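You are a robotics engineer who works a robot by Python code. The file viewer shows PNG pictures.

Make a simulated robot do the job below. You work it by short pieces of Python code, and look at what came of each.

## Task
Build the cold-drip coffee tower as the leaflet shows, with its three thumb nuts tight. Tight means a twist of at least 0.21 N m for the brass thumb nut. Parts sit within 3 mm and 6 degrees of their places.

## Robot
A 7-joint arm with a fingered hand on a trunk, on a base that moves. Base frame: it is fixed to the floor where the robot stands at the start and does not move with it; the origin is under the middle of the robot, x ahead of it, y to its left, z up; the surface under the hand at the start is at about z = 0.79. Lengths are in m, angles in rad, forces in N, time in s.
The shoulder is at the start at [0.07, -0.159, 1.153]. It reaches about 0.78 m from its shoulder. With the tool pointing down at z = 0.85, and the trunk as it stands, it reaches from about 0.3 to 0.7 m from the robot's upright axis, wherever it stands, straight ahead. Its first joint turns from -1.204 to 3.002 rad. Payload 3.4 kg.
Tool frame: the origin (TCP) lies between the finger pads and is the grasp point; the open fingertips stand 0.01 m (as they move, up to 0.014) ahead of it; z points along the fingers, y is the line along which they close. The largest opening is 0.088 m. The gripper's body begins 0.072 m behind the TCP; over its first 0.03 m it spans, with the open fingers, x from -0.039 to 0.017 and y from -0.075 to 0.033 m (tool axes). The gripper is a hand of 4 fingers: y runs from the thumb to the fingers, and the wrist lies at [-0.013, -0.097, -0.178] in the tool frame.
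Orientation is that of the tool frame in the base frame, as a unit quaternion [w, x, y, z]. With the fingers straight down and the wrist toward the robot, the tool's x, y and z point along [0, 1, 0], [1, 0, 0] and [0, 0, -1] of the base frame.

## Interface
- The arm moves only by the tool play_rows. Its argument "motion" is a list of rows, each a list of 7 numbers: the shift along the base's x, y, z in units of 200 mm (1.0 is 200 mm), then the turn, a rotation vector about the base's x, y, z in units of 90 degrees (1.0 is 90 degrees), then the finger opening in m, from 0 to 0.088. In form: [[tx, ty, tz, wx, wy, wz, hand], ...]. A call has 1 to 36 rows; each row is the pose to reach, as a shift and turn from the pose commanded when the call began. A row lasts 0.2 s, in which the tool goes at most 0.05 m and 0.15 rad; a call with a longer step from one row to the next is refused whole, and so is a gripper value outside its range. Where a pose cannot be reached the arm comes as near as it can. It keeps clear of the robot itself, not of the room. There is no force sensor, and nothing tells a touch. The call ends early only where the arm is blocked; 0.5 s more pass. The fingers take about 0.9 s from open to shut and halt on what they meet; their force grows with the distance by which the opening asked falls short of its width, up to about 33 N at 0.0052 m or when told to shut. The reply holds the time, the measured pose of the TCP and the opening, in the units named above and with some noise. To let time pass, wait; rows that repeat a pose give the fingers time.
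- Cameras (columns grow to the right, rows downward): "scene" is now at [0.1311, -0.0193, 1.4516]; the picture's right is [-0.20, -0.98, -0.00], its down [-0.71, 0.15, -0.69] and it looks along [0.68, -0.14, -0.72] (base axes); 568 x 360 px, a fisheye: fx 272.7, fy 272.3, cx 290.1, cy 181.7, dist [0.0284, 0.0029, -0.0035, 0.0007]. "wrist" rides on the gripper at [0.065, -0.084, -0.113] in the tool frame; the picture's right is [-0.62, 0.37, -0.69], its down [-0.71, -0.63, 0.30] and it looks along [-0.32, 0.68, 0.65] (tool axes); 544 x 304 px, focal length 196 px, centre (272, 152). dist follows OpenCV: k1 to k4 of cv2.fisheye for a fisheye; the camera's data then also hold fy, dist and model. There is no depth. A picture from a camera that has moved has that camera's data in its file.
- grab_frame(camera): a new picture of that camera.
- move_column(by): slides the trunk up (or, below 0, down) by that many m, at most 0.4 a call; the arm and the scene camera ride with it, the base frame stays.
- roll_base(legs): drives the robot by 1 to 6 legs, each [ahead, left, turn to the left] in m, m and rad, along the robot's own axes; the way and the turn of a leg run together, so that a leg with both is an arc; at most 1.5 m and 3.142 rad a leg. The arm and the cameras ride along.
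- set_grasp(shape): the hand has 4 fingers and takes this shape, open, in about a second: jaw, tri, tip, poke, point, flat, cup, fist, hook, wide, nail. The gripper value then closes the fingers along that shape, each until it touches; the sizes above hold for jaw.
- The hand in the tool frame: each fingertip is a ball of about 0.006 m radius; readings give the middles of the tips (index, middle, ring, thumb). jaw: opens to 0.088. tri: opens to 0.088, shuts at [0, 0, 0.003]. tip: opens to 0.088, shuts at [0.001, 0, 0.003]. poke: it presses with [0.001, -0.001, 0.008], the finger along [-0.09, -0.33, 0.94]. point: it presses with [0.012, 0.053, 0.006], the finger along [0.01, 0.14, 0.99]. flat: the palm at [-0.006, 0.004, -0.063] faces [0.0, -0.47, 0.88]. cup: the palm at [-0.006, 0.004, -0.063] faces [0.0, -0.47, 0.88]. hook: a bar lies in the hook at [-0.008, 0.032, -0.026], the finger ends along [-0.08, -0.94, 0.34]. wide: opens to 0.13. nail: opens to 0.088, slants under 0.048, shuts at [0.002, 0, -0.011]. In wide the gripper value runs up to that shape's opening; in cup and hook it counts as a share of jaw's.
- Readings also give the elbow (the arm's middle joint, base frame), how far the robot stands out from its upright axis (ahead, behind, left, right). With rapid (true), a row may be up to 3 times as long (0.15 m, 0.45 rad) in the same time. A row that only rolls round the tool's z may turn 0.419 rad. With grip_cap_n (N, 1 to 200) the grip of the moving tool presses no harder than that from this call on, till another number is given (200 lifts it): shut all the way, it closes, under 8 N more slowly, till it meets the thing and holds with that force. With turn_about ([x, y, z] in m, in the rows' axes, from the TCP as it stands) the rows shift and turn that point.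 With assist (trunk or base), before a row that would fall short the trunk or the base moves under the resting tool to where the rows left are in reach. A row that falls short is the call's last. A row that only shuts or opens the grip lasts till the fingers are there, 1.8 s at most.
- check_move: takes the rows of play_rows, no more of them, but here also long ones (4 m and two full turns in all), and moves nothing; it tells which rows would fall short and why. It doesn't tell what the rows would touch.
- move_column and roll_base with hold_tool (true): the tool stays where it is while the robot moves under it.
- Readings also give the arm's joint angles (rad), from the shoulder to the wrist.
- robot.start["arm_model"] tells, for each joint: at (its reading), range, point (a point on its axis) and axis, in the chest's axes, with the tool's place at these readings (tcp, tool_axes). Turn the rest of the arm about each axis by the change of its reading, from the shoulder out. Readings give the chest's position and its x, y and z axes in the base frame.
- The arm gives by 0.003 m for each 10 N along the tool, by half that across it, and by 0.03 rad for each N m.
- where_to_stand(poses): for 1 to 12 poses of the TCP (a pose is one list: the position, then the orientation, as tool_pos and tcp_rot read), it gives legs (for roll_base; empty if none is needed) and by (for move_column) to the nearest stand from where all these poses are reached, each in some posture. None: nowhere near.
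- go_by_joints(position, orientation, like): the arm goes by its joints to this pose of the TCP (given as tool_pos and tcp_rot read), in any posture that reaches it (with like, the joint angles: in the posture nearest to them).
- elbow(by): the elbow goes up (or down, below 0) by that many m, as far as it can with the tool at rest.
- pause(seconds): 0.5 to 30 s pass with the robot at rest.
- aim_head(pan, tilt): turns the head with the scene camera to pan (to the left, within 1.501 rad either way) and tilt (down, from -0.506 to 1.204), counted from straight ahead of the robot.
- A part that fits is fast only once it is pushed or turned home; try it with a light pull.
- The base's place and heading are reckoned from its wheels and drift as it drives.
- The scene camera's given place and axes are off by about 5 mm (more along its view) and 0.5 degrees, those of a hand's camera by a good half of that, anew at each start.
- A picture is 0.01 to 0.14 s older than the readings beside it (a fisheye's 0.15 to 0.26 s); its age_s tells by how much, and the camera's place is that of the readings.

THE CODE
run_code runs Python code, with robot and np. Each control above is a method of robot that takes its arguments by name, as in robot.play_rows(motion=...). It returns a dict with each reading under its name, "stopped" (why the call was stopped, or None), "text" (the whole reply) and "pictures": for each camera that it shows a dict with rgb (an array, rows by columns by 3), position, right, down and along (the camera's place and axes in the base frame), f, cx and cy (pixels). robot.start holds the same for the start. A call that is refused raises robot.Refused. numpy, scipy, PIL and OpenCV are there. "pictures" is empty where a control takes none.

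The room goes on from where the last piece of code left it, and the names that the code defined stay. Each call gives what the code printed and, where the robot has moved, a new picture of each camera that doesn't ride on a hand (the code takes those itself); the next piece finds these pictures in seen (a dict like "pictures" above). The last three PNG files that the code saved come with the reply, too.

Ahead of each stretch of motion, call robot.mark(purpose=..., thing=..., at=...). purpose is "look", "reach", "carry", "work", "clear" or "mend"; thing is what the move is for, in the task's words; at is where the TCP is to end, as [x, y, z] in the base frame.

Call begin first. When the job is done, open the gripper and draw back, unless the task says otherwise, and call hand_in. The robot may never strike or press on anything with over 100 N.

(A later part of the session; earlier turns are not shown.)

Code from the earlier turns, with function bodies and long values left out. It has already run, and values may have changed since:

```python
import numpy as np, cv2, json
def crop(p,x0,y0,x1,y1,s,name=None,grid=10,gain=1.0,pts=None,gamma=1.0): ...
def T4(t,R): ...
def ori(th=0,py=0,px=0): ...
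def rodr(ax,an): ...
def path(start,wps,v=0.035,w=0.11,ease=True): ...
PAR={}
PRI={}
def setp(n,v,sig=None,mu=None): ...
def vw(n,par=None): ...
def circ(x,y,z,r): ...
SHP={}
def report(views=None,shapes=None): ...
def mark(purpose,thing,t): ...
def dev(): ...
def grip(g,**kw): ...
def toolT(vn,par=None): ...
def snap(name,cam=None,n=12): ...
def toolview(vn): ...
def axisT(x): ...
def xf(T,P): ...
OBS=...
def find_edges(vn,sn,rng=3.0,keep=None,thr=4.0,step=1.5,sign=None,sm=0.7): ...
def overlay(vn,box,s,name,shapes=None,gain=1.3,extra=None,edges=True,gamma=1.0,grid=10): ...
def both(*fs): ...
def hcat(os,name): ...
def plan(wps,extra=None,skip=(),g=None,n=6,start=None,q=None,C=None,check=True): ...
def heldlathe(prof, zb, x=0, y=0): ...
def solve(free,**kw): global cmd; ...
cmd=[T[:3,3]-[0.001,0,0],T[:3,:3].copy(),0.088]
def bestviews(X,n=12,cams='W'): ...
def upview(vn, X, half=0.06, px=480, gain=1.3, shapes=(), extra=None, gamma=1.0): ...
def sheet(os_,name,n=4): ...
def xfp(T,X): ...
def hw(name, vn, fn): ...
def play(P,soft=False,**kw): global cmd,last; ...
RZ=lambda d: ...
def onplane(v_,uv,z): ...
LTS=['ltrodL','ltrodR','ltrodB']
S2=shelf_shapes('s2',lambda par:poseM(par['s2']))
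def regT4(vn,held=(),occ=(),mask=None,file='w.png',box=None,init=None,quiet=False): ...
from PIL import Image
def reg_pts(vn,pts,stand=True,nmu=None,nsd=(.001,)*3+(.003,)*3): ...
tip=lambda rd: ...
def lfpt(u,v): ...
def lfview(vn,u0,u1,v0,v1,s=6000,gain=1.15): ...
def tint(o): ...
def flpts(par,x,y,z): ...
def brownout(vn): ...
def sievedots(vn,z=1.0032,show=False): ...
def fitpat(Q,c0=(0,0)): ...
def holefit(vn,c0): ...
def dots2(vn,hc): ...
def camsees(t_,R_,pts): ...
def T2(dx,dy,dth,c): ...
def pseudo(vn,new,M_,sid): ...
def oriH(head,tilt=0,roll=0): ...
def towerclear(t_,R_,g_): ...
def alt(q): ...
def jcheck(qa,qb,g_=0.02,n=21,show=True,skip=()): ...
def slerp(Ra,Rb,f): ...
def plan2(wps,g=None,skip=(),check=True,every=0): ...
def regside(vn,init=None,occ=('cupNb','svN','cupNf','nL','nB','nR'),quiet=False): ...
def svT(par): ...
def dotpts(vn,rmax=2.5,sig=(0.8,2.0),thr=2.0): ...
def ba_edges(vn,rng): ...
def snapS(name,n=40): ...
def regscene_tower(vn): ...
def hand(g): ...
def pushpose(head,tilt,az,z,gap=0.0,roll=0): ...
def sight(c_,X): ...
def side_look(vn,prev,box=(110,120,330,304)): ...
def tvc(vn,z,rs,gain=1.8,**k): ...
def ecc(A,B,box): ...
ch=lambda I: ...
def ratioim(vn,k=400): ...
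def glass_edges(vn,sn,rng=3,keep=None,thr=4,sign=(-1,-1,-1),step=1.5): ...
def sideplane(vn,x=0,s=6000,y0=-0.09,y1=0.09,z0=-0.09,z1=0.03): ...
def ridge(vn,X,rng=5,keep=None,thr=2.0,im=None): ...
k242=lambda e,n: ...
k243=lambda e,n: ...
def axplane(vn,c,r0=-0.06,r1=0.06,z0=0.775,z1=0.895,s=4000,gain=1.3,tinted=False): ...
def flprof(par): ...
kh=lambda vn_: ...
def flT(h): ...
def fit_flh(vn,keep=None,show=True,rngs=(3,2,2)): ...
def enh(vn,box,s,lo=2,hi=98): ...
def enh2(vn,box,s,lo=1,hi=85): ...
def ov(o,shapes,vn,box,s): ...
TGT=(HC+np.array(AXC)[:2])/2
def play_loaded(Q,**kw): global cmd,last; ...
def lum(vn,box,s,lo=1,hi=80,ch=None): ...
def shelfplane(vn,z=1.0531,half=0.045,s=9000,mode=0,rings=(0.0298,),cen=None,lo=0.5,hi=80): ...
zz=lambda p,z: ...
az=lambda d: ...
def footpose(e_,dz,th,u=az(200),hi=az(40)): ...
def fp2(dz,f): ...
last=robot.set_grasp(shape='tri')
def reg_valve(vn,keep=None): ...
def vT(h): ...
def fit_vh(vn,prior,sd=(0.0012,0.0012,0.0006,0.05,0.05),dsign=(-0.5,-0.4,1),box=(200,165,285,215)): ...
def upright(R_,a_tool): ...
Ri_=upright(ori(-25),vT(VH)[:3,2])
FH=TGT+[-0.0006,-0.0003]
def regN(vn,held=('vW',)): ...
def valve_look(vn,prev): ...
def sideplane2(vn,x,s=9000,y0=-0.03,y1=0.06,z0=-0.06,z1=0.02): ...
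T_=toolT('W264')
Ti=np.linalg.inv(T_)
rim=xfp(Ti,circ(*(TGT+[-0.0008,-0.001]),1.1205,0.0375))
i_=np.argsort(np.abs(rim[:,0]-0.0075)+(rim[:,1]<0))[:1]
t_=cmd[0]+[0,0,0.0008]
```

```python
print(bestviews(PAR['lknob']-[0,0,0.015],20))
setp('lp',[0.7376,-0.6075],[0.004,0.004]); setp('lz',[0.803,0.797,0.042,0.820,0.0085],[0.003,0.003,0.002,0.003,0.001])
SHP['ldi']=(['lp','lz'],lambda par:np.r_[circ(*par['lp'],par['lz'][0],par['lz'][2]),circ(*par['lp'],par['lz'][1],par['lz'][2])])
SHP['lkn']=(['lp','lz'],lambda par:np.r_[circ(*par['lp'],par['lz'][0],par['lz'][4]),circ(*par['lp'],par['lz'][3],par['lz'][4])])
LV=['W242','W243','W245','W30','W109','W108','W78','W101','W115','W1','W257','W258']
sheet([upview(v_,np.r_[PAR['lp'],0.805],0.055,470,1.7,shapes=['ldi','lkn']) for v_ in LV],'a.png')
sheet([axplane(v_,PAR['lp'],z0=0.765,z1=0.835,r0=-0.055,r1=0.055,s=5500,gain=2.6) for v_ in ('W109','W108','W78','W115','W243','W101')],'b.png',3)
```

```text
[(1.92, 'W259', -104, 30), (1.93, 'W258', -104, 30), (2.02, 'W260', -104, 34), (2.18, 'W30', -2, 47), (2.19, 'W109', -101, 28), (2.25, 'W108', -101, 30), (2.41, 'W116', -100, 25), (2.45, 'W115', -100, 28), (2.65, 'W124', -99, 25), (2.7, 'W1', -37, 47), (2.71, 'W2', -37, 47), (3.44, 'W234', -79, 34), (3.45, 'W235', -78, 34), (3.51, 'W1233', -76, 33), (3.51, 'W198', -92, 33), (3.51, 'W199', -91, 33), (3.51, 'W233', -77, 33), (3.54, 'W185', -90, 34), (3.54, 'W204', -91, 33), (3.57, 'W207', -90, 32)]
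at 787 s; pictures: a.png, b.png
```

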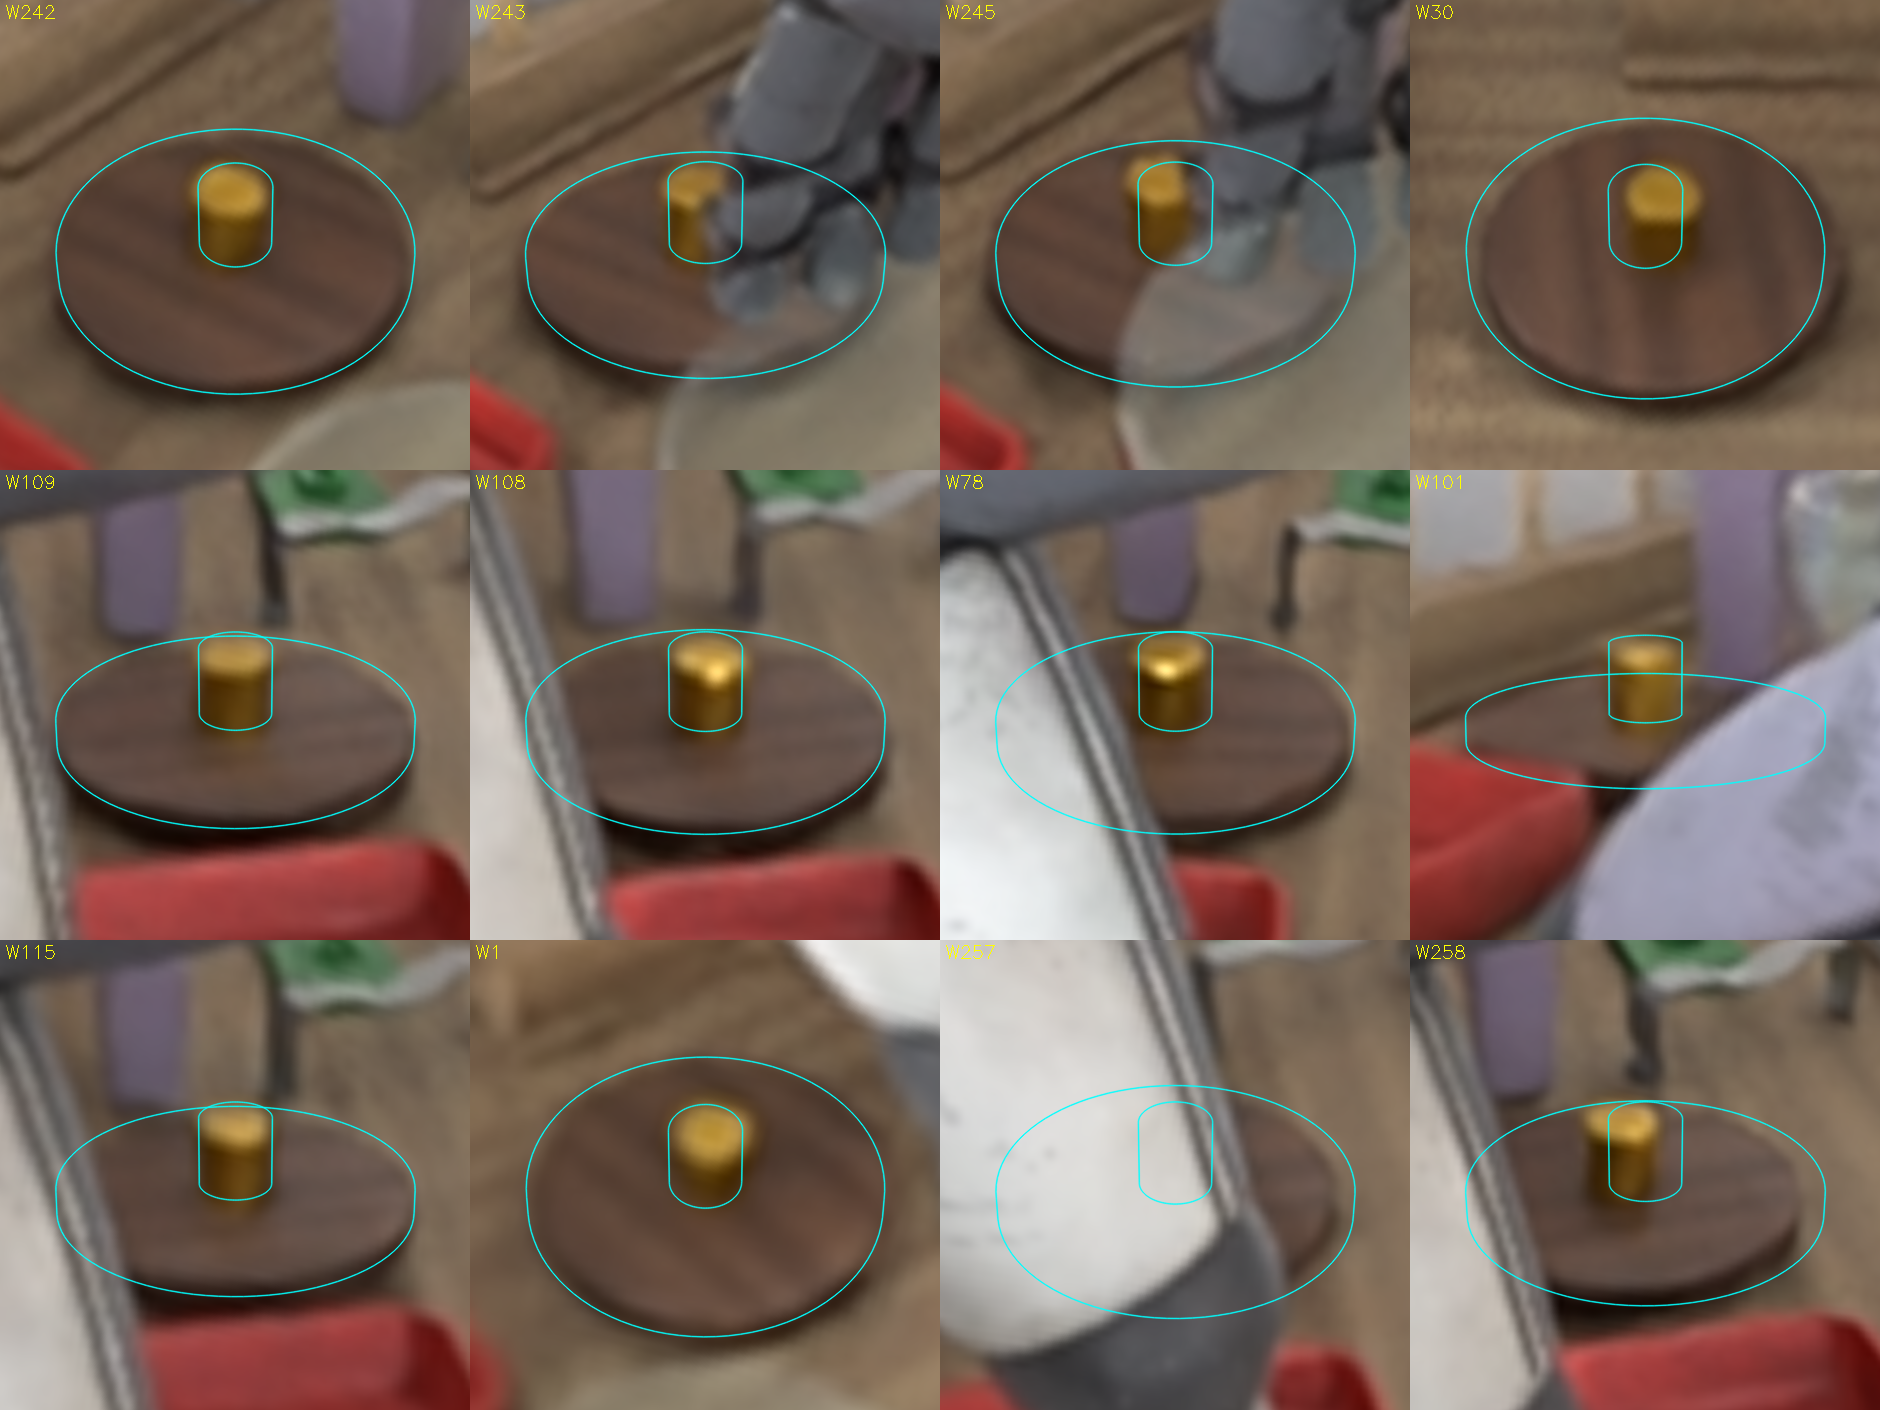

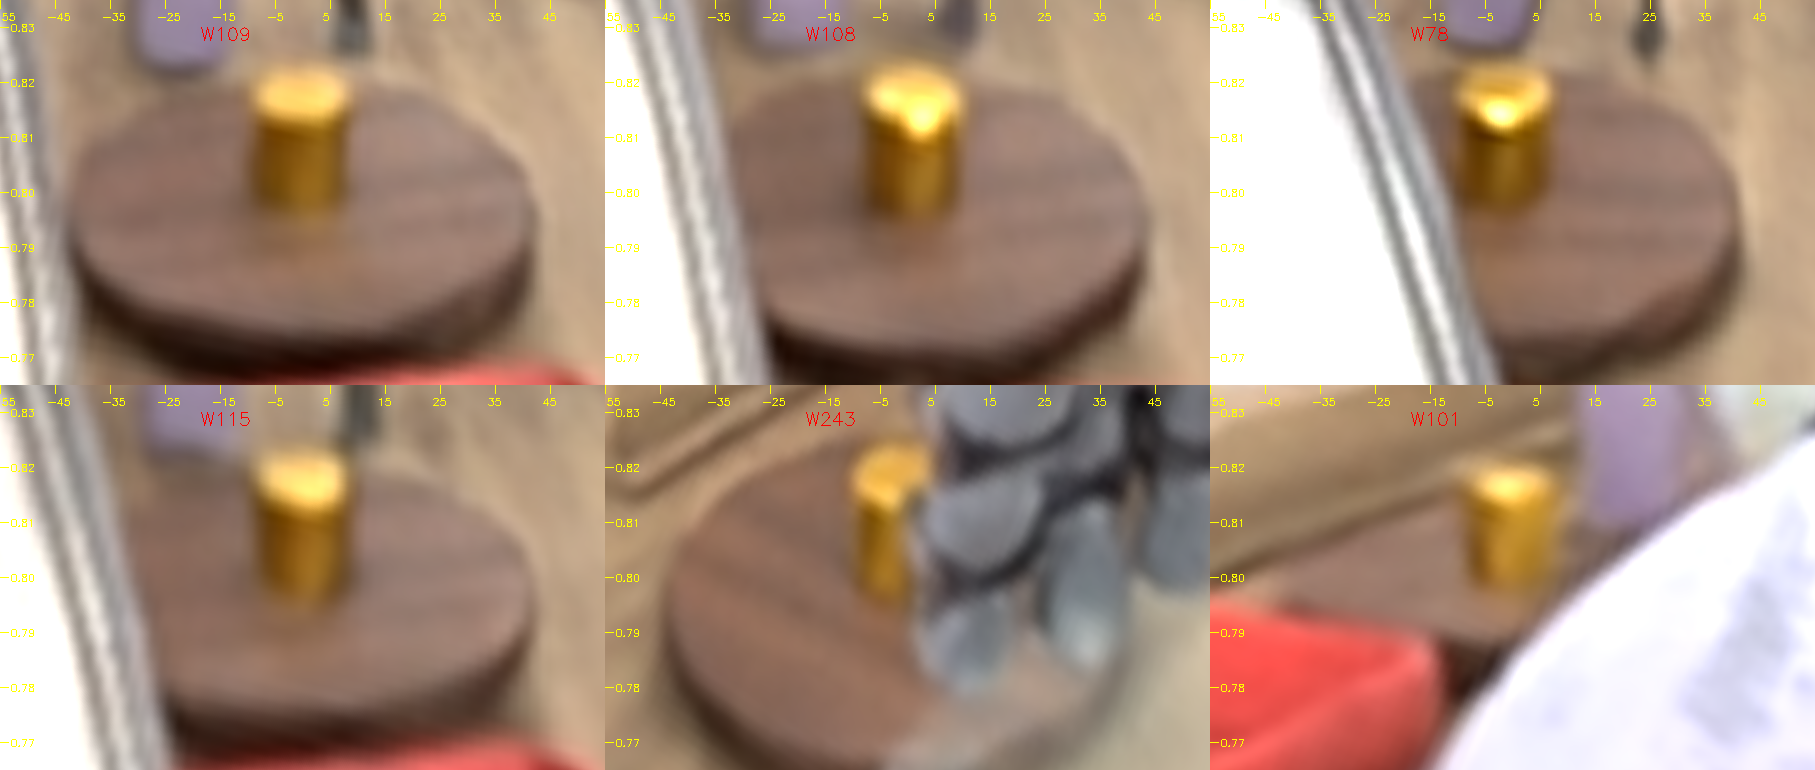

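```python
PAR['lz'][:]=[0.801,0.796,0.042,0.8175,0.008]; PRI['lz']=(PAR['lz'].copy(),np.array([.002,.002,.001,.002,.001])); PAR['lp'][:]=[0.740,-0.6065]
SHP['ltop']=(['lp','lz'],lambda par:circ(*par['lp'],par['lz'][0],par['lz'][2]))
for rng_ in (3,2,1.5):
    for v_ in ('W242','W258','W259','W260'): find_edges(v_,'lkn',rng_,sign=(-0.8,-0.7,1),thr=5,step=1.0)
    find_edges('W242','ldi',rng_,sign=(0.7,1,0.5),thr=3,step=1.5,keep=lambda e,n:n[:,0]>-0.3)
    solve(['lp','lz'],views=['W242','W258','W259','W260'],shapes=['lkn','ldi'],show=rng_==1.5)
report(shapes=['lkn','ldi'])
v_=vw('W242'); pb=onplane(v_,[(286,151)],0.79)[0]; tr_=onplane(v_,[(224,138),(231,77),(164,118)],0.812); print(pb,tr_.round(3), onplane(v_,[(255,108),(278,101)],0.80).round(3))
OBS['purple']=(pb[0],pb[1]-0.008,0.02,0.875); OBS['tray']=(0.69,0.82,-0.555,-0.44,0.78,0.818); OBS['sticks']=(0.82,0.88,-1.0,-0.60,0.78,0.89); OBS.pop('valve',None)
for yw_ in (-30,-20,-45):
    Rl_=ori(yw_); tl_=np.r_[PAR['lp'],0.8125]
    wps=[(np.array([0.612,-0.135,1.155]),slerp(cmd[1],Rl_,0.2),0.026),(np.array([0.66,-0.27,1.12]),slerp(cmd[1],Rl_,0.6),0.034),(tl_+[-0.012,0.03,0.10],Rl_,0.034),(tl_+[0,0,0.03],Rl_,0.034),(tl_,Rl_,0.034)]
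    print(yw_); plan(wps)
```

```text
lp [ 0.7424 -0.6115] sd [0.1 0.3]
lz [0.7998 0.7926 0.0403 0.8187 0.0065] sd [0.3 1.9 0.3 0.3 0.1]
cost 213 n 183
('W242', 'lkn') 34 mean 0.15 mad 0.58; ('W258', 'lkn') 29 mean 0.19 mad 0.44; ('W259', 'lkn') 35 mean -0.09 mad 0.21; ('W260', 'lkn') 32 mean 0.02 mad 0.49; ('W242', 'ldi') 46 mean -0.34 mad 0.72; 
[ 0.75074015 -0.69043929  0.79      ] [[ 0.711 -0.531  0.812]
 [ 0.83  -0.529  0.812]
 [ 0.707 -0.45   0.812]] [[ 0.806 -0.594  0.8  ]
 [ 0.859 -0.656  0.8  ]]
-30
[('fing/table', 13.5), ('thumb/table', 13.5), ('thumb/flaskT', 15.5), ('fing/flaskT', 16.9), ('palm/purple', 22.7), ('fing/purple', 26.1)] | margin [0.29 0.47 1.69 0.56 0.92 0.86 0.46] | q [ 1.43  0.77  0.68  0.7   1.94  0.31 -2.55] sw 36 | every row is in reach
-20
[('fing/table', 13.5), ('thumb/table', 13.5), ('thumb/flaskT', 15.5), ('fing/flaskT', 16.9), ('palm/purple', 23.5), ('fing/purple', 28.5)] | margin [ 0.29  0.48  1.65  0.54  0.7   0.87 -0.07] | q [ 1.34  0.82  0.91  0.63  2.16  0.33 -3.07] sw 46 | every row is in reach
-45
[('fing/table', 13.5), ('thumb/table', 13.5), ('thumb/flaskT', 15.5), ('fing/flaskT', 16.9), ('palm/purple', 24.3), ('fing/purple', 25.3)] | margin [0.29 0.47 1.69 0.61 0.96 0.84 1.  ] | q [ 1.48  0.68  0.49  0.7   1.78  0.4  -2.  ] sw 27 | every row is in reach
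at 787 s; pictures: scene
```

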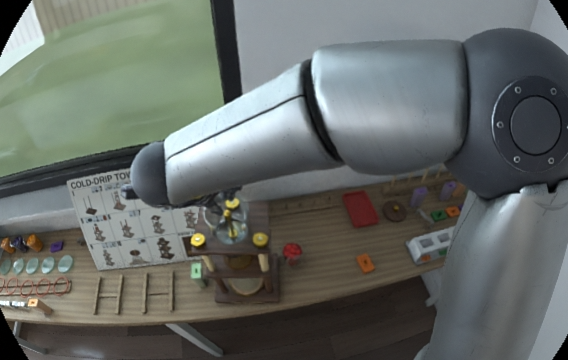

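```python
PAR['lp'][:]=[0.741,-0.609]; PAR['lz'][:]=[0.801,0.796,0.0415,0.8177,0.0078]
Rl_=ori(-42); tl_=np.r_[PAR['lp'],0.8125]; off_=np.array([-0.001,0.002,-0.0015])
wps=[(np.array([0.612,-0.135,1.157]),slerp(cmd[1],Rl_,0.2),0.026),(np.array([0.66,-0.27,1.12]),slerp(cmd[1],Rl_,0.6),0.036),(tl_+[-0.012,0.03,0.11],Rl_,0.036),(tl_+[0,0,0.032]-off_,Rl_,0.036)]
plan(wps); mark('reach','wooden lid',tl_)
P_=path(cmd,wps,0.04,0.11); play(P_+[P_[-1]]); dev(); print(last['fingertips'])
snap('W267',n=30); snapS('S267',60)
hcat([overlay('W267',(180,130,300,250),8,None,shapes=['ldi','lkn'],gain=1.6,edges=False),crop(vw('S267'),180,180,290,310,7,gain=1.3)],'a.png')
```

```text
[('thumb/flaskT', 15.8), ('fing/flaskT', 17.2), ('fing/purple', 30.3), ('fing/sticks', 36.5), ('palm/purple', 39.1), ('thumb/tray', 40.7)] | margin [0.29 0.47 1.69 0.6  0.96 0.84 1.  ] | q [ 1.64  0.74  0.43  0.86  1.71  0.4  -2.  ] sw 29 | every row is in reach
t 791.3 pos [ 0.7425 -0.6088  0.8472] err mm [0.5 2.2 1.2] mrad [-2. -1.  4.] open 0.0361 stopped None
  actual [ 0.7415 -0.609   0.8464] dev mm [-0.5  2.   0.4] mrad [ 0.1 -0.6  2.7]
[[0.0075, 0.0235, 0.0033], [-0.0074, 0.0232, 0.0031], [-0.0206, -0.0064, -0.0465], [-0.0007, -0.0255, 0.002]]
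at 791 s; pictures: scene, a.png
```

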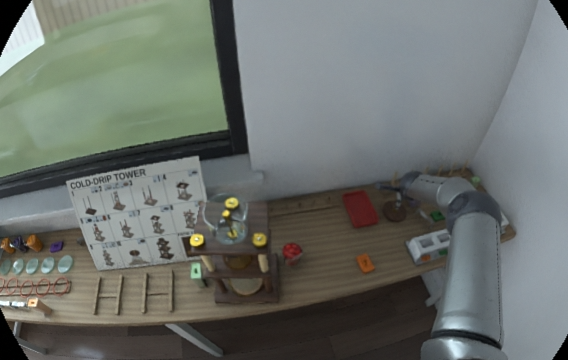

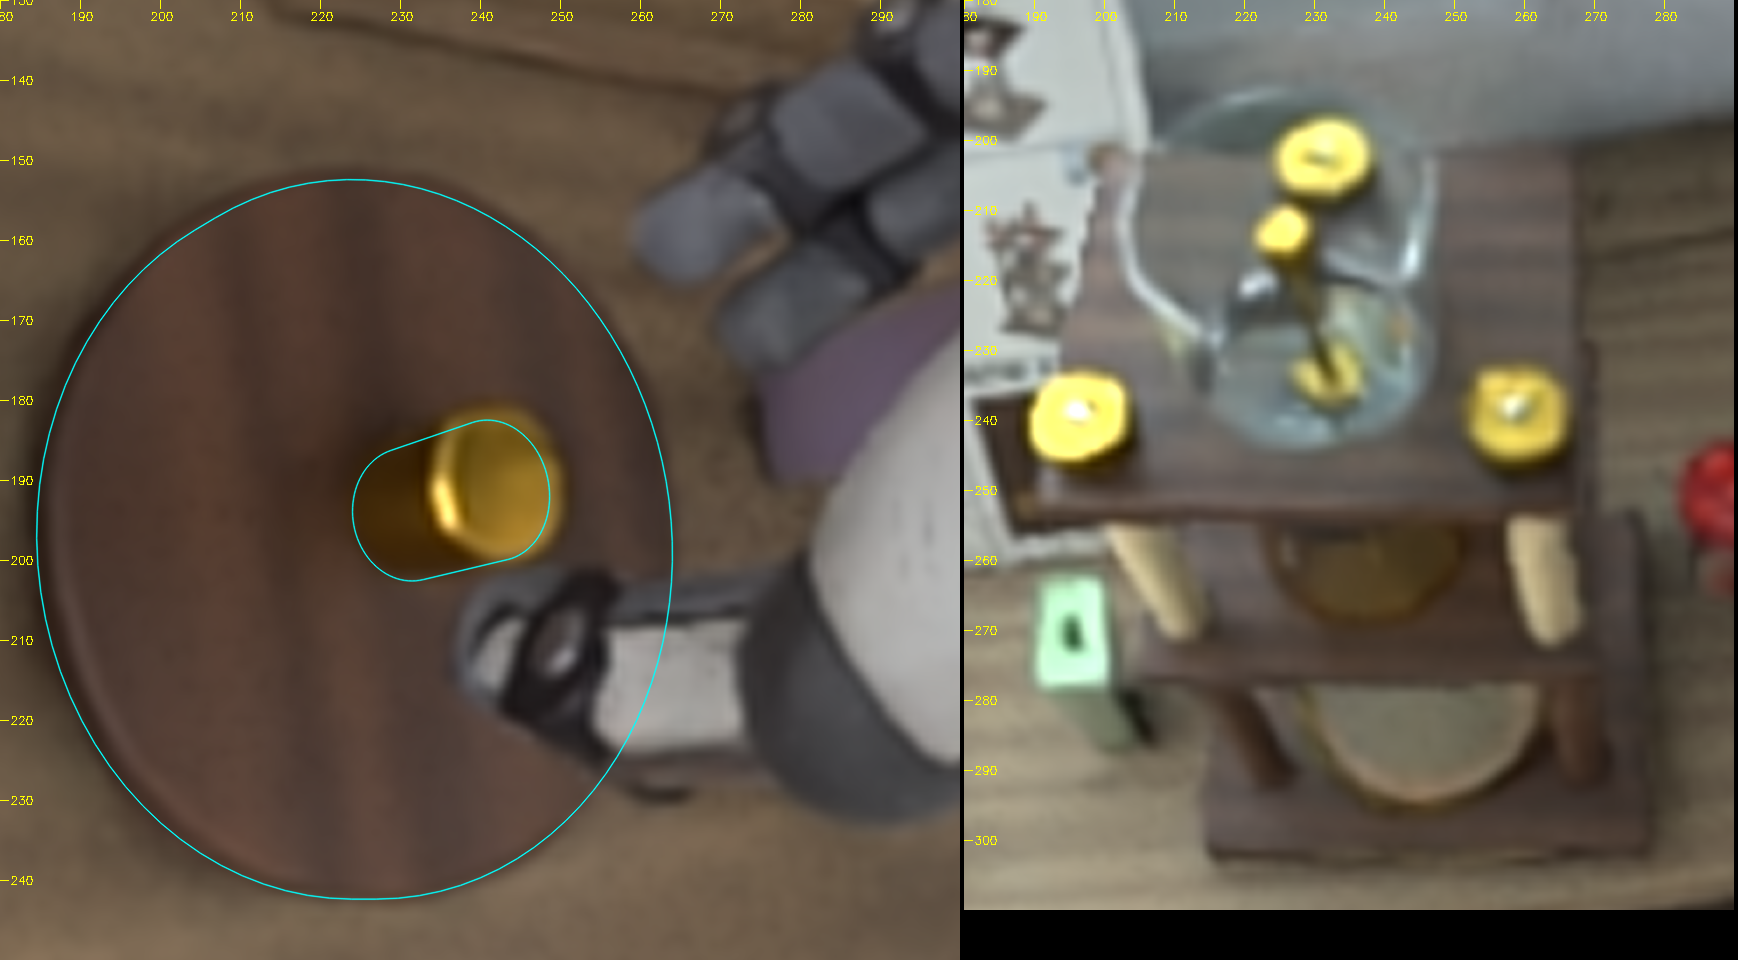

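```python
PRI['lz']=(PAR['lz'].copy(),np.array([.0007,.001,.001,.001,.001]))
kl=lambda e,n:~((e[:,0]>234)&(e[:,1]>199)&(e[:,1]<232))
for rng_ in (3,2,1.5):
    find_edges('W267','lkn',rng_,sign=(-0.8,-0.8,0.6),thr=4,step=1.0,keep=lambda e,n:kl(e,n)&(e[:,0]>236)); find_edges('W267','ldi',rng_,sign=(0.7,1,0.5),thr=3,step=1.5,keep=kl)
    solve(['lp','lz'],views=['W267'],shapes=['lkn','ldi'],show=rng_==1.5)
report(views=['W267']); overlay('W267',(180,140,280,250),8,'b.png',shapes=['ldi','lkn'],gain=1.6)
off_=toolT('W267')[:3,3]-cmd[0]; print(off_*1000)
tg_=np.r_[PAR['lp'],0.8130]-off_*[1,1,0]-Rl_@np.array([0,0.0005,0])+[0,0,0.0005]
P_=path(cmd,[(tg_+[0,0,0.014],Rl_,0.034),(tg_,Rl_,0.032)],0.012,0.1); play(P_+[P_[-1]]); dev(); print(last['fingertips'])
snap('W268',n=30)
overlay('W268',(190,120,310,250),8,'a.png',shapes=['ldi','lkn'],gain=1.6,edges=False)
```

```text
lp [ 0.7417 -0.6093] sd [0.1 0.4]
lz [0.8008 0.7959 0.0428 0.8188 0.0084] sd [0.6 0.7 0.2 0.5 0.2]
cost 21 n 194
('W267', 'lkn') 31 mean -0.00 mad 0.17; ('W267', 'ldi') 156 mean -0.01 mad 0.15; 
[-0.47293023  1.96230938  0.38735761]
t 792.4 pos [ 0.7418 -0.6087  0.8134] err mm [-0.   2.2 -0.1] mrad [ 0. -0.  4.] open 0.0315 stopped None
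  actual [ 0.7412 -0.6081  0.8131] dev mm [-0.5  2.8 -0.4] mrad [ 0.2 -0.7  2.7]
[[0.0071, 0.0208, 0.0029], [-0.0062, 0.021, 0.003], [-0.0209, -0.0054, -0.0463], [-0.0008, -0.0218, 0.0022]]
at 792 s; pictures: scene, b.png, a.png
```

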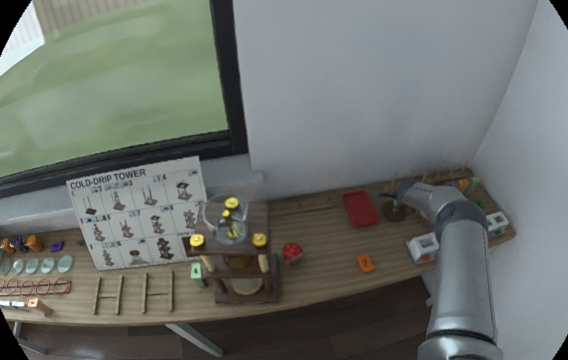

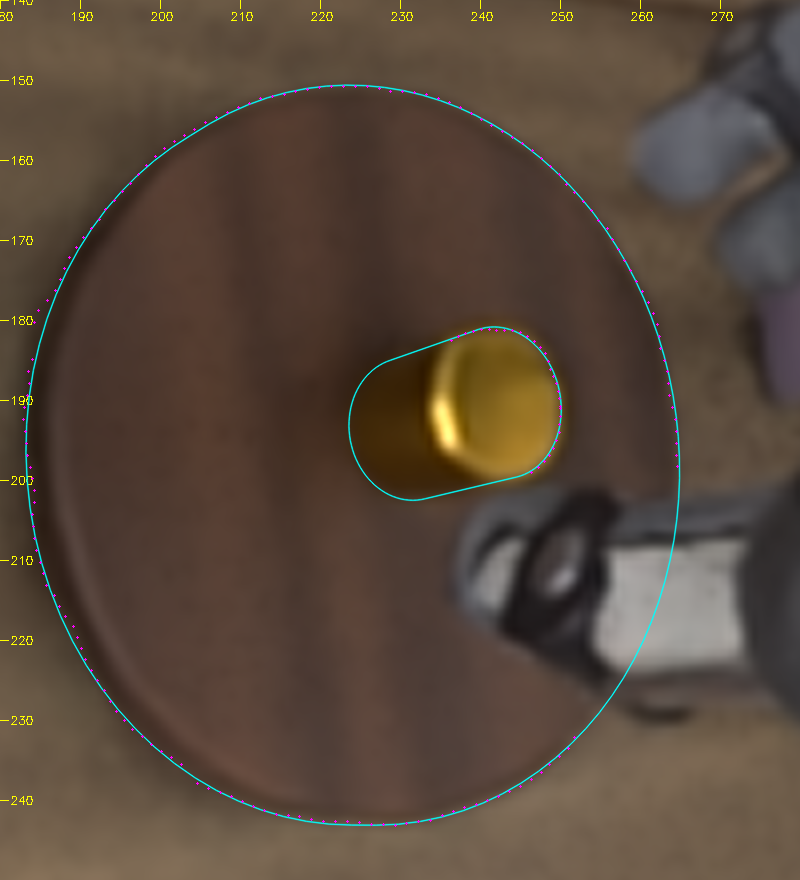

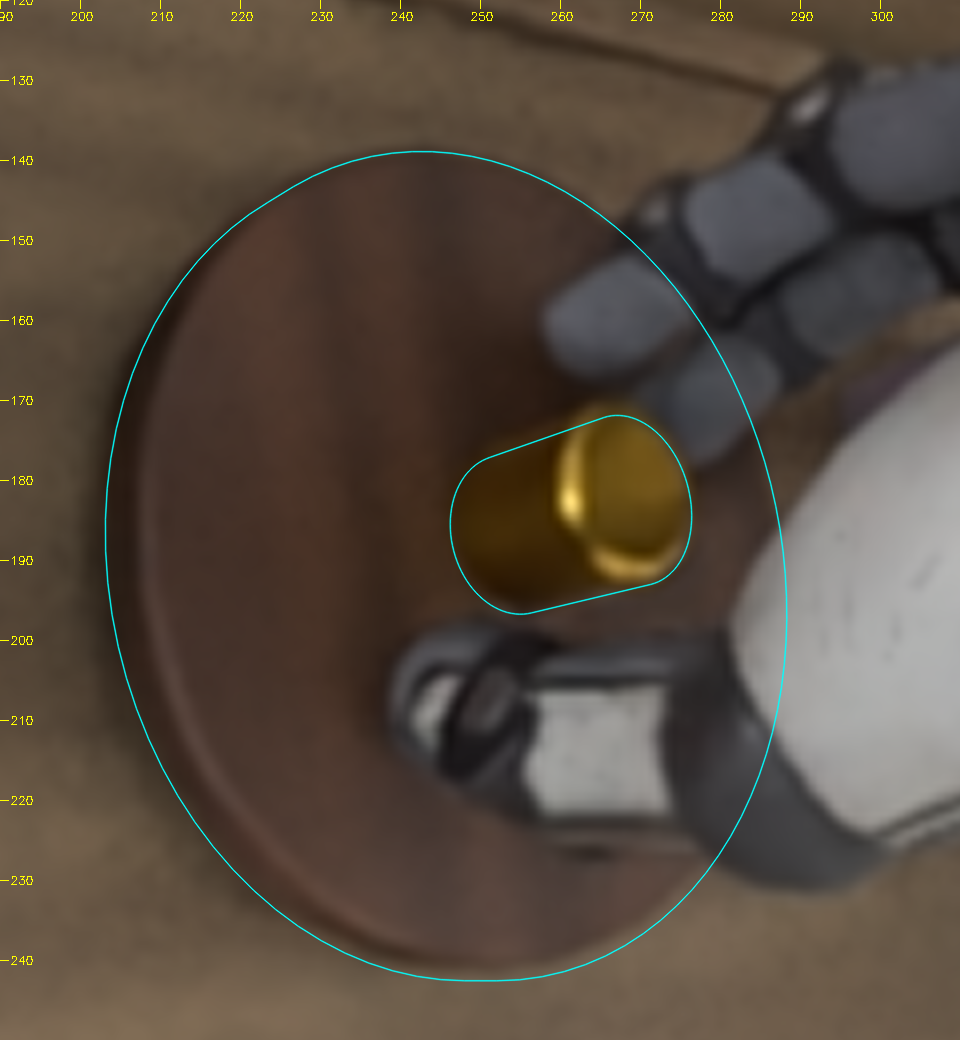

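```python
grip(0.0,grip_cap_n=7); print(last['fingertips']); snap('W269',n=20)
assert 0.008<last['opening']<0.019
mark('carry','wooden lid',np.r_[TGT,1.14])
t_=cmd[0].copy(); play([(t_+[0,0,dz],Rl_,0.0) for dz in (0.003,0.010,0.020,0.028)],grip_cap_n=7); print(last['fingertips'])
snap('W270',n=30)
hcat([crop(vw(v_),190,125,300,250,5.5,gain=1.7) for v_ in ('W268','W269','W270')],'a.png')
```

```text
t 794.0 pos [ 0.7417 -0.6086  0.8137] err mm [-0.   2.3  0.2] mrad [-3.  1.  4.] open 0.0113 stopped None
[[0.0065, 0.0108, 0.0032], [-0.0069, 0.01, 0.0027], [-0.0207, -0.0057, -0.0485], [0.0, -0.0148, 0.0034]]
t 795.4 pos [ 0.7411 -0.6081  0.8423] err mm [-0.7  2.8  0.8] mrad [-1.  2.  4.] open 0.0091 stopped None
[[0.0079, 0.0105, 0.0035], [-0.0069, 0.01, 0.0027], [-0.0207, -0.0047, -0.0552], [0.0003, -0.0122, 0.0036]]
at 795 s; pictures: scene, a.png
```

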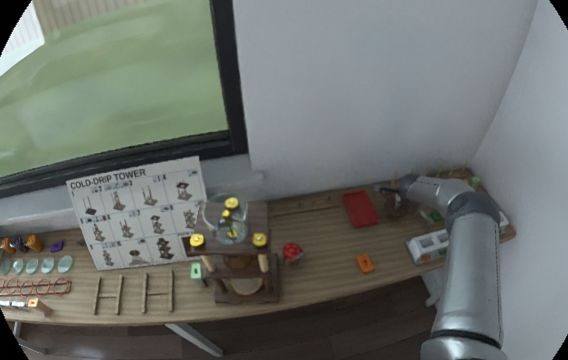

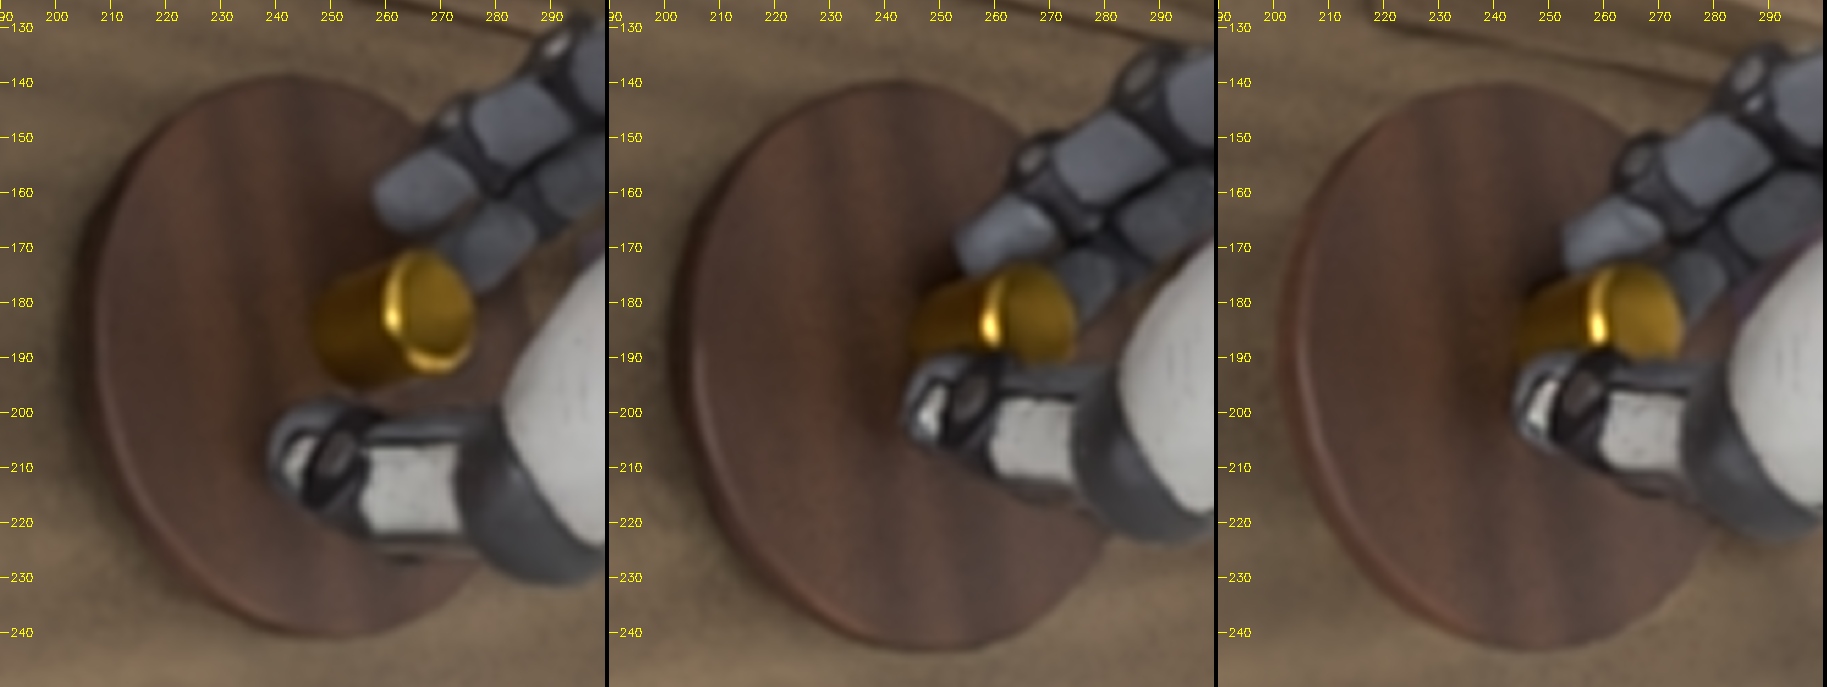

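```python
PRI['lz']=(np.array([0.801,0.796,0.042,0.818,0.008]),np.array([.001,.001,.001,.001,.001]))
kl2=lambda e,n:~((e[:,0]>262)&(e[:,1]<232))
for rng_ in (2.5,1.5,1.2):
    find_edges('W268','lkn',rng_,sign=(-0.8,-0.8,0.6),thr=4,step=1.0,keep=lambda e,n:e[:,0]>262); find_edges('W268','ldi',rng_,sign=(0.7,1,0.5),thr=3,step=1.5,keep=kl2)
    solve(['lp','lz','n_W268'],views=['W267','W268'],shapes=['lkn','ldi'],show=rng_==1.2)
report(views=['W267','W268']); Lt=xf(np.linalg.inv(toolT('W268')),np.r_[PAR['lp'],PAR['lz'][0]]); print('lid top centre in tool',Lt*1000)
def lT(h):
    R_=rodr([1,0,0],h[3])@rodr([0,1,0],h[4]); return T4(np.array([h[0],h[1],0.003])+R_@[0,0,h[2]-0.003],R_)   # origin: centre of the top face, z down
SHP['lHd']=(['lh'],lambda par:xfp(lT(par['lh']),np.r_[circ(0,0,0,par['lz'][2]),circ(0,0,par['lz'][0]-par['lz'][1],par['lz'][2])]))
SHP['lHk']=(['lh'],lambda par:xfp(lT(par['lh']),np.r_[circ(0,0,0,par['lz'][4]),circ(0,0,par['lz'][0]-par['lz'][3],par['lz'][4])]))
def fit_lh(vn,prior,sd=(0.001,0.001,0.0005,0.04,0.04),sign=(0.7,1,0.5),keep=None):
    tn=toolview(vn); setp('lh',prior,sd); k_=lambda e,n:~((e[:,0]>260)&(e[:,1]<226)); k_=k_ if keep is None else both(k_,keep)
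    for rng_ in (3,1.5,1.2):
        find_edges(tn,'lHk',rng_,sign=(-0.8,-0.8,0.6),thr=4,step=1.0,keep=lambda e,n:(e[:,0]>262)&(e[:,1]<189)); find_edges(tn,'lHd',rng_,sign=sign,thr=3,step=1.5,keep=k_)
        solve(['lh'],views=[tn],shapes=['lHk','lHd'],show=False)
    report(views=[tn]); print(vn,'lh',(PAR['lh']*1000).round(1),'plug',(xf(lT(PAR['lh']),[0,0,0.0105])*1000).round(1))
    return overlay(tn,(190,128,295,252),6,None,shapes=['lHk','lHd'],gain=1.6)
hcat([fit_lh(v_,[0.0002,-0.0003,Lt[2],0,0]) for v_ in ('W268','W269','W270')],'a.png'); LH=PAR['lh'].copy()
# flask rim from the outline in the pictures taken round it
setp('rimS',[*TGT,1.1205,0.0415],[0.003,0.003,0.0015,0.001]); SHP['rimS']=(['rimS'],lambda par:circ(*par['rimS']))
hcat([overlay(v_,b_,s_,None,shapes=['rimS'],gain=1.4,edges=False) for v_,b_,s_ in (('W256',(195,140,290,250),7),('W261',(165,150,260,255),7),('W266',(190,135,285,250),6.5))],'b.png')
```

```text
lp [ 0.7417 -0.6092] sd [0.1 0.4]
lz [0.8009 0.7955 0.0427 0.819  0.0084] sd [0.6 0.6 0.2 0.5 0.1]
cost 46 n 360
('W267', 'lkn') 31 mean -0.07 mad 0.17; ('W267', 'ldi') 156 mean 0.04 mad 0.19; ('W268', 'lkn') 38 mean 0.04 mad 0.25; ('W268', 'ldi') 122 mean -0.08 mad 0.21; 
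lid top centre in tool [ 0.1602336   1.48518138 12.31800602]
('T268', 'lHk') 28 mean 0.18 mad 0.19; ('T268', 'lHd') 123 mean -0.17 mad 0.26; 
W268 lh [  0.5   1.2  12.1 -17.6 -20.6] plug [ 0.   1.5 22.6]
('T269', 'lHk') 25 mean -0.06 mad 0.06; ('T269', 'lHd') 139 mean 0.03 mad 0.11; 
W269 lh [ 0.1 -0.5 12.7 -5.6  6.2] plug [ 0.2 -0.4 23.2]
('T270', 'lHk') 24 mean -0.08 mad 0.08; ('T270', 'lHd') 138 mean -0.08 mad 0.17; 
W270 lh [ 0.1 -0.  13.7 20.2 26.5] plug [ 0.6 -0.5 24.2]
at 795 s; pictures: a.png, b.png
```

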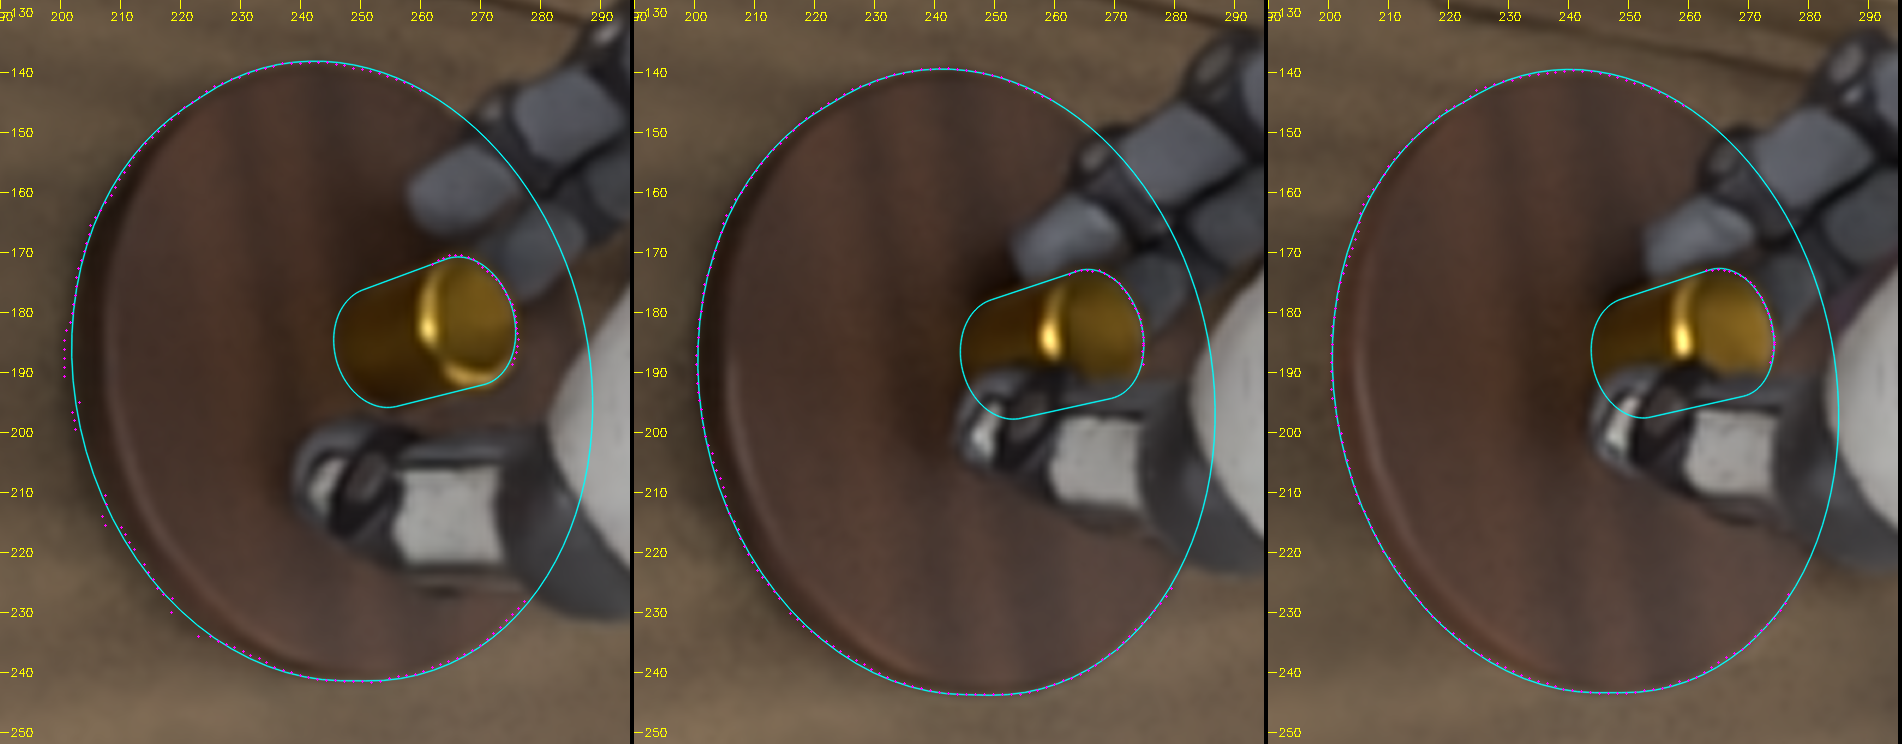

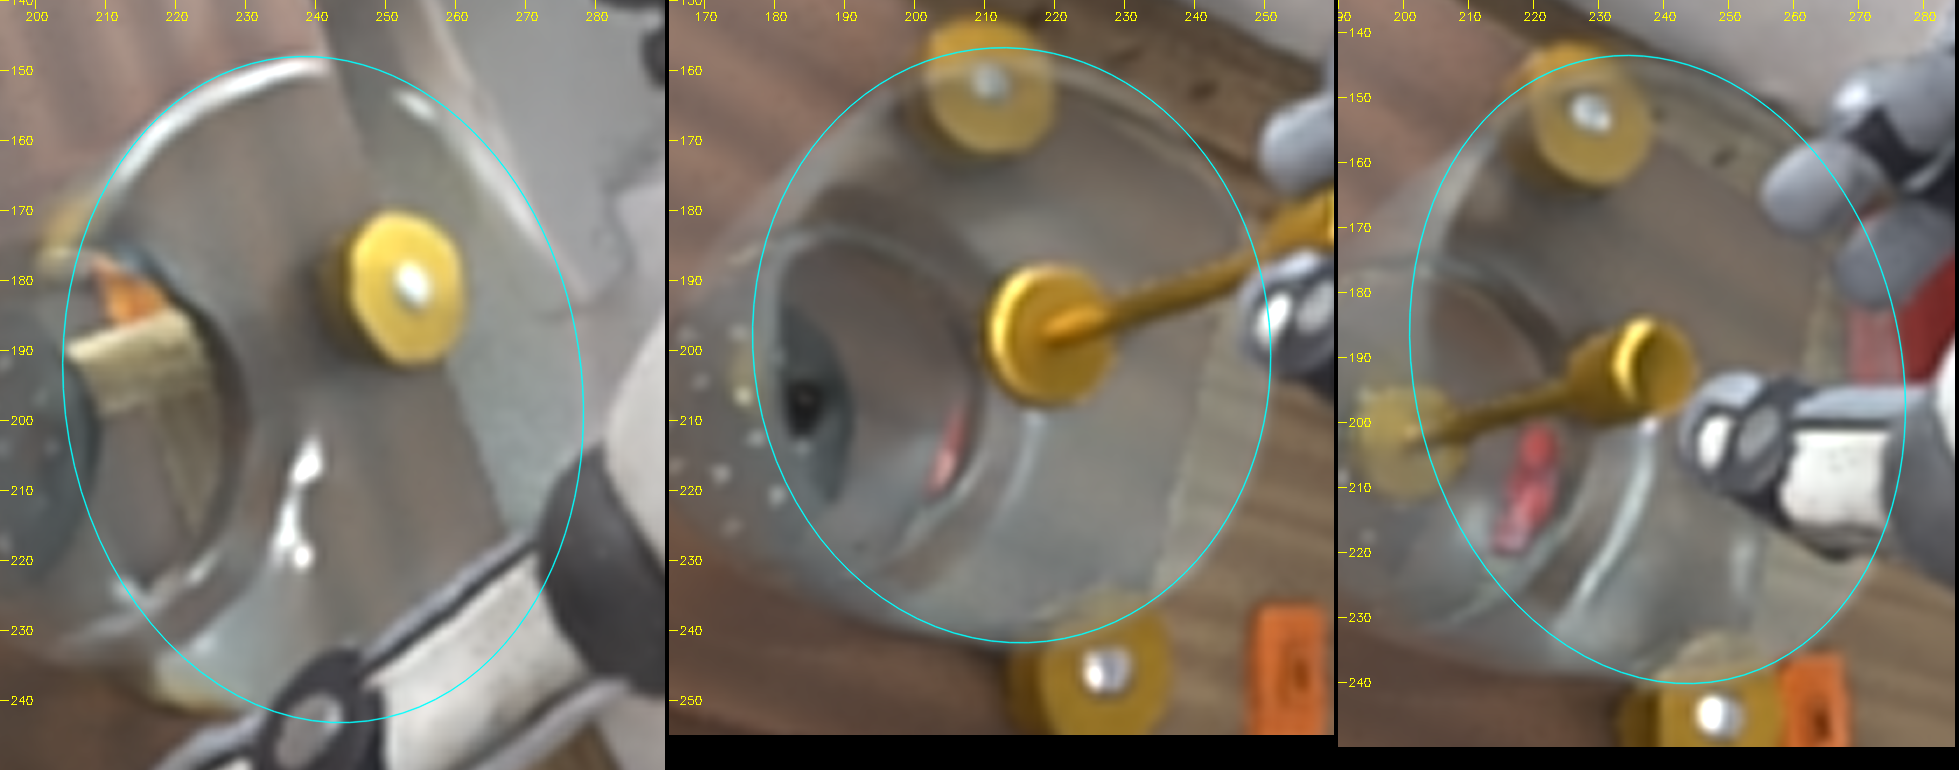

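```python
LH=np.array([0.0001,-0.0002,0.0133,0.014,0.02]); PLUG=xf(lT(LH),[0,0,0.0106]); Rq_=upright(ori(20),lT(LH)[:3,2]); OFFT=np.array([-0.0018,0.0038,-0.0006]); RZ0=1.1205
tq_=np.r_[FH,RZ0+0.006]-Rq_@PLUG-OFFT; hl2=heldlathe([(0.037,0),(0.043,0.005),(0.043,0.011)],0.024)
wps=[(np.array([0.738,-0.595,0.91]),ori(-40),0.0),(np.array([0.69,-0.42,1.07]),slerp(Rl_,Rq_,0.4),0.0),(np.array([0.635,-0.23,1.168]),slerp(Rl_,Rq_,0.85),0.0),(tq_+[0.005,-0.018,0.024],Rq_,0.0),(tq_+[0,0,0.007],Rq_,0.0),(tq_,Rq_,0.0)]
plan(wps[:4],hl2,g=0.01); plan(wps,hl2,g=0.01)
P_=path(cmd,wps,0.034,0.1); print([(round(float(np.hypot(*((p[0]+p[1]@PLUG)[:2]-FH))),3),round(float((p[0]+p[1]@PLUG)[2]),3)) for p in P_[-8:]])
```

```text
[('held/tray', 15.4), ('held/flaskT', 25.5), ('held/purple', 25.7), ('held/table', 30.9), ('fing/purple', 33.9), ('held/sticks', 35.4)] | margin [0.22 0.82 1.71 0.5  0.98 1.19 0.79] | q [ 2.68  0.42  0.85  1.99  1.88  0.77 -2.13] sw 39 | every row is in reach
[('held/flaskT', 3.2), ('held/tray', 15.4), ('thumb/flaskT', 20.9), ('fing/flaskT', 21.0), ('held/purple', 25.7), ('held/table', 30.9)] | margin [0.22 0.74 1.71 0.49 0.98 1.19 0.79] | q [ 2.67  0.34  0.84  2.02  1.82  0.71 -2.01] sw 35 | every row is in reach
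[(0.196, 1.127), (0.166, 1.138), (0.134, 1.144), (0.101, 1.147), (0.069, 1.15), (0.036, 1.151), (0.007, 1.141), (0.004, 1.127)]
at 795 s; pictures: scene
```

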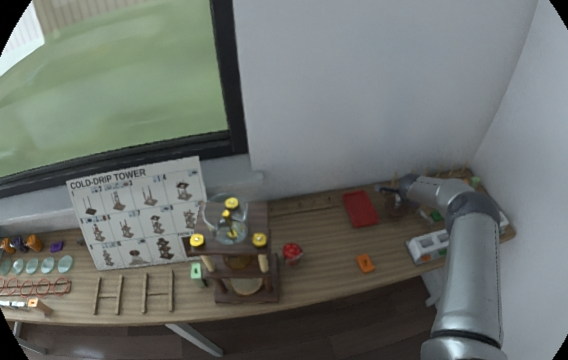

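```python
P_=P_[:-1]+[(tq_+[0,0,0.005],Rq_,0.0),(tq_,Rq_,0.0),(tq_,Rq_,0.0)]
mark('carry','wooden lid',tq_-[0,0,0.011])
play(P_,grip_cap_n=7); dev(); print(last['fingertips'])
snap('W271',n=40); snapS('S271',60)
o1=fit_lh('W271',[0.0001,-0.0002,0.0133,0.014,0.02],sign=None); hw('lW','W271',lambda par:SHP['lHd'][1](par))
o_=regT4('W271',held=['lW','flSh'],occ=['qL','qB','qR'],init=PAR['n_W256'].copy(),file=None)
T_=toolT('W271'); p0=xf(T_,xf(lT(PAR['lh']),[0,0,0.0106])); print('plug',p0,(p0[:2]-FH)*1000, 'axis',(T_[:3,:3]@lT(PAR['lh'])[:3,2]).round(3))
overlay('W271',(110,110,320,304),6.5,'a.png',shapes=LTS+['sw.box']+S2+['rimS','qL','qB','qR','lW']); Image.fromarray(o1).save('b.png'); Image.fromarray(enh2('S271',(190,175,270,255),11,1,97)).save('c.png')
```

```text
t 801.2 pos [ 0.596  -0.1025  1.1514] err mm [-1.8  2.4  0.4] mrad [ 1. -3. -2.] open 0.0104 stopped None
  actual [ 0.5964 -0.1033  1.1505] dev mm [-1.4  1.6 -0.5] mrad [ 2.6 -1.2 -1.6]
[[0.0079, 0.0105, 0.0035], [-0.0071, 0.0095, 0.0032], [-0.0207, -0.0047, -0.0552], [0.0003, -0.0122, 0.0036]]
('T271', 'lHk') 25 mean 0.05 mad 0.18; ('T271', 'lHd') 137 mean 0.03 mad 0.19; 
W271 lh [ 0.4  0.3 13.4 34.  -0.4] plug [ 0.4 -0.4 23.9]
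('W271', 'ltrodL') 17 mean -0.23 mad 0.23; ('W271', 'ltrodR') 18 mean 0.27 mad 0.27; ('W271', 'sw.box') 48 mean 0.15 mad 0.34; ('W271', 's2.top') 83 mean -0.10 mad 0.22; ('W271', 's2.box') 96 mean -0.10 mad 0.22; 
inl [np.int64(257), np.int64(246)] n [-3.  -0.9 -1.   1.8  7.8 -6.3] tool-cmd [-2.6  3.4 -0.7]
plug [ 0.5954471  -0.10163318  1.12628299] [-0.4134751  -0.48974598] axis [-0.003 -0.03  -1.   ]
at 801 s; pictures: scene, a.png, b.png, c.png
```

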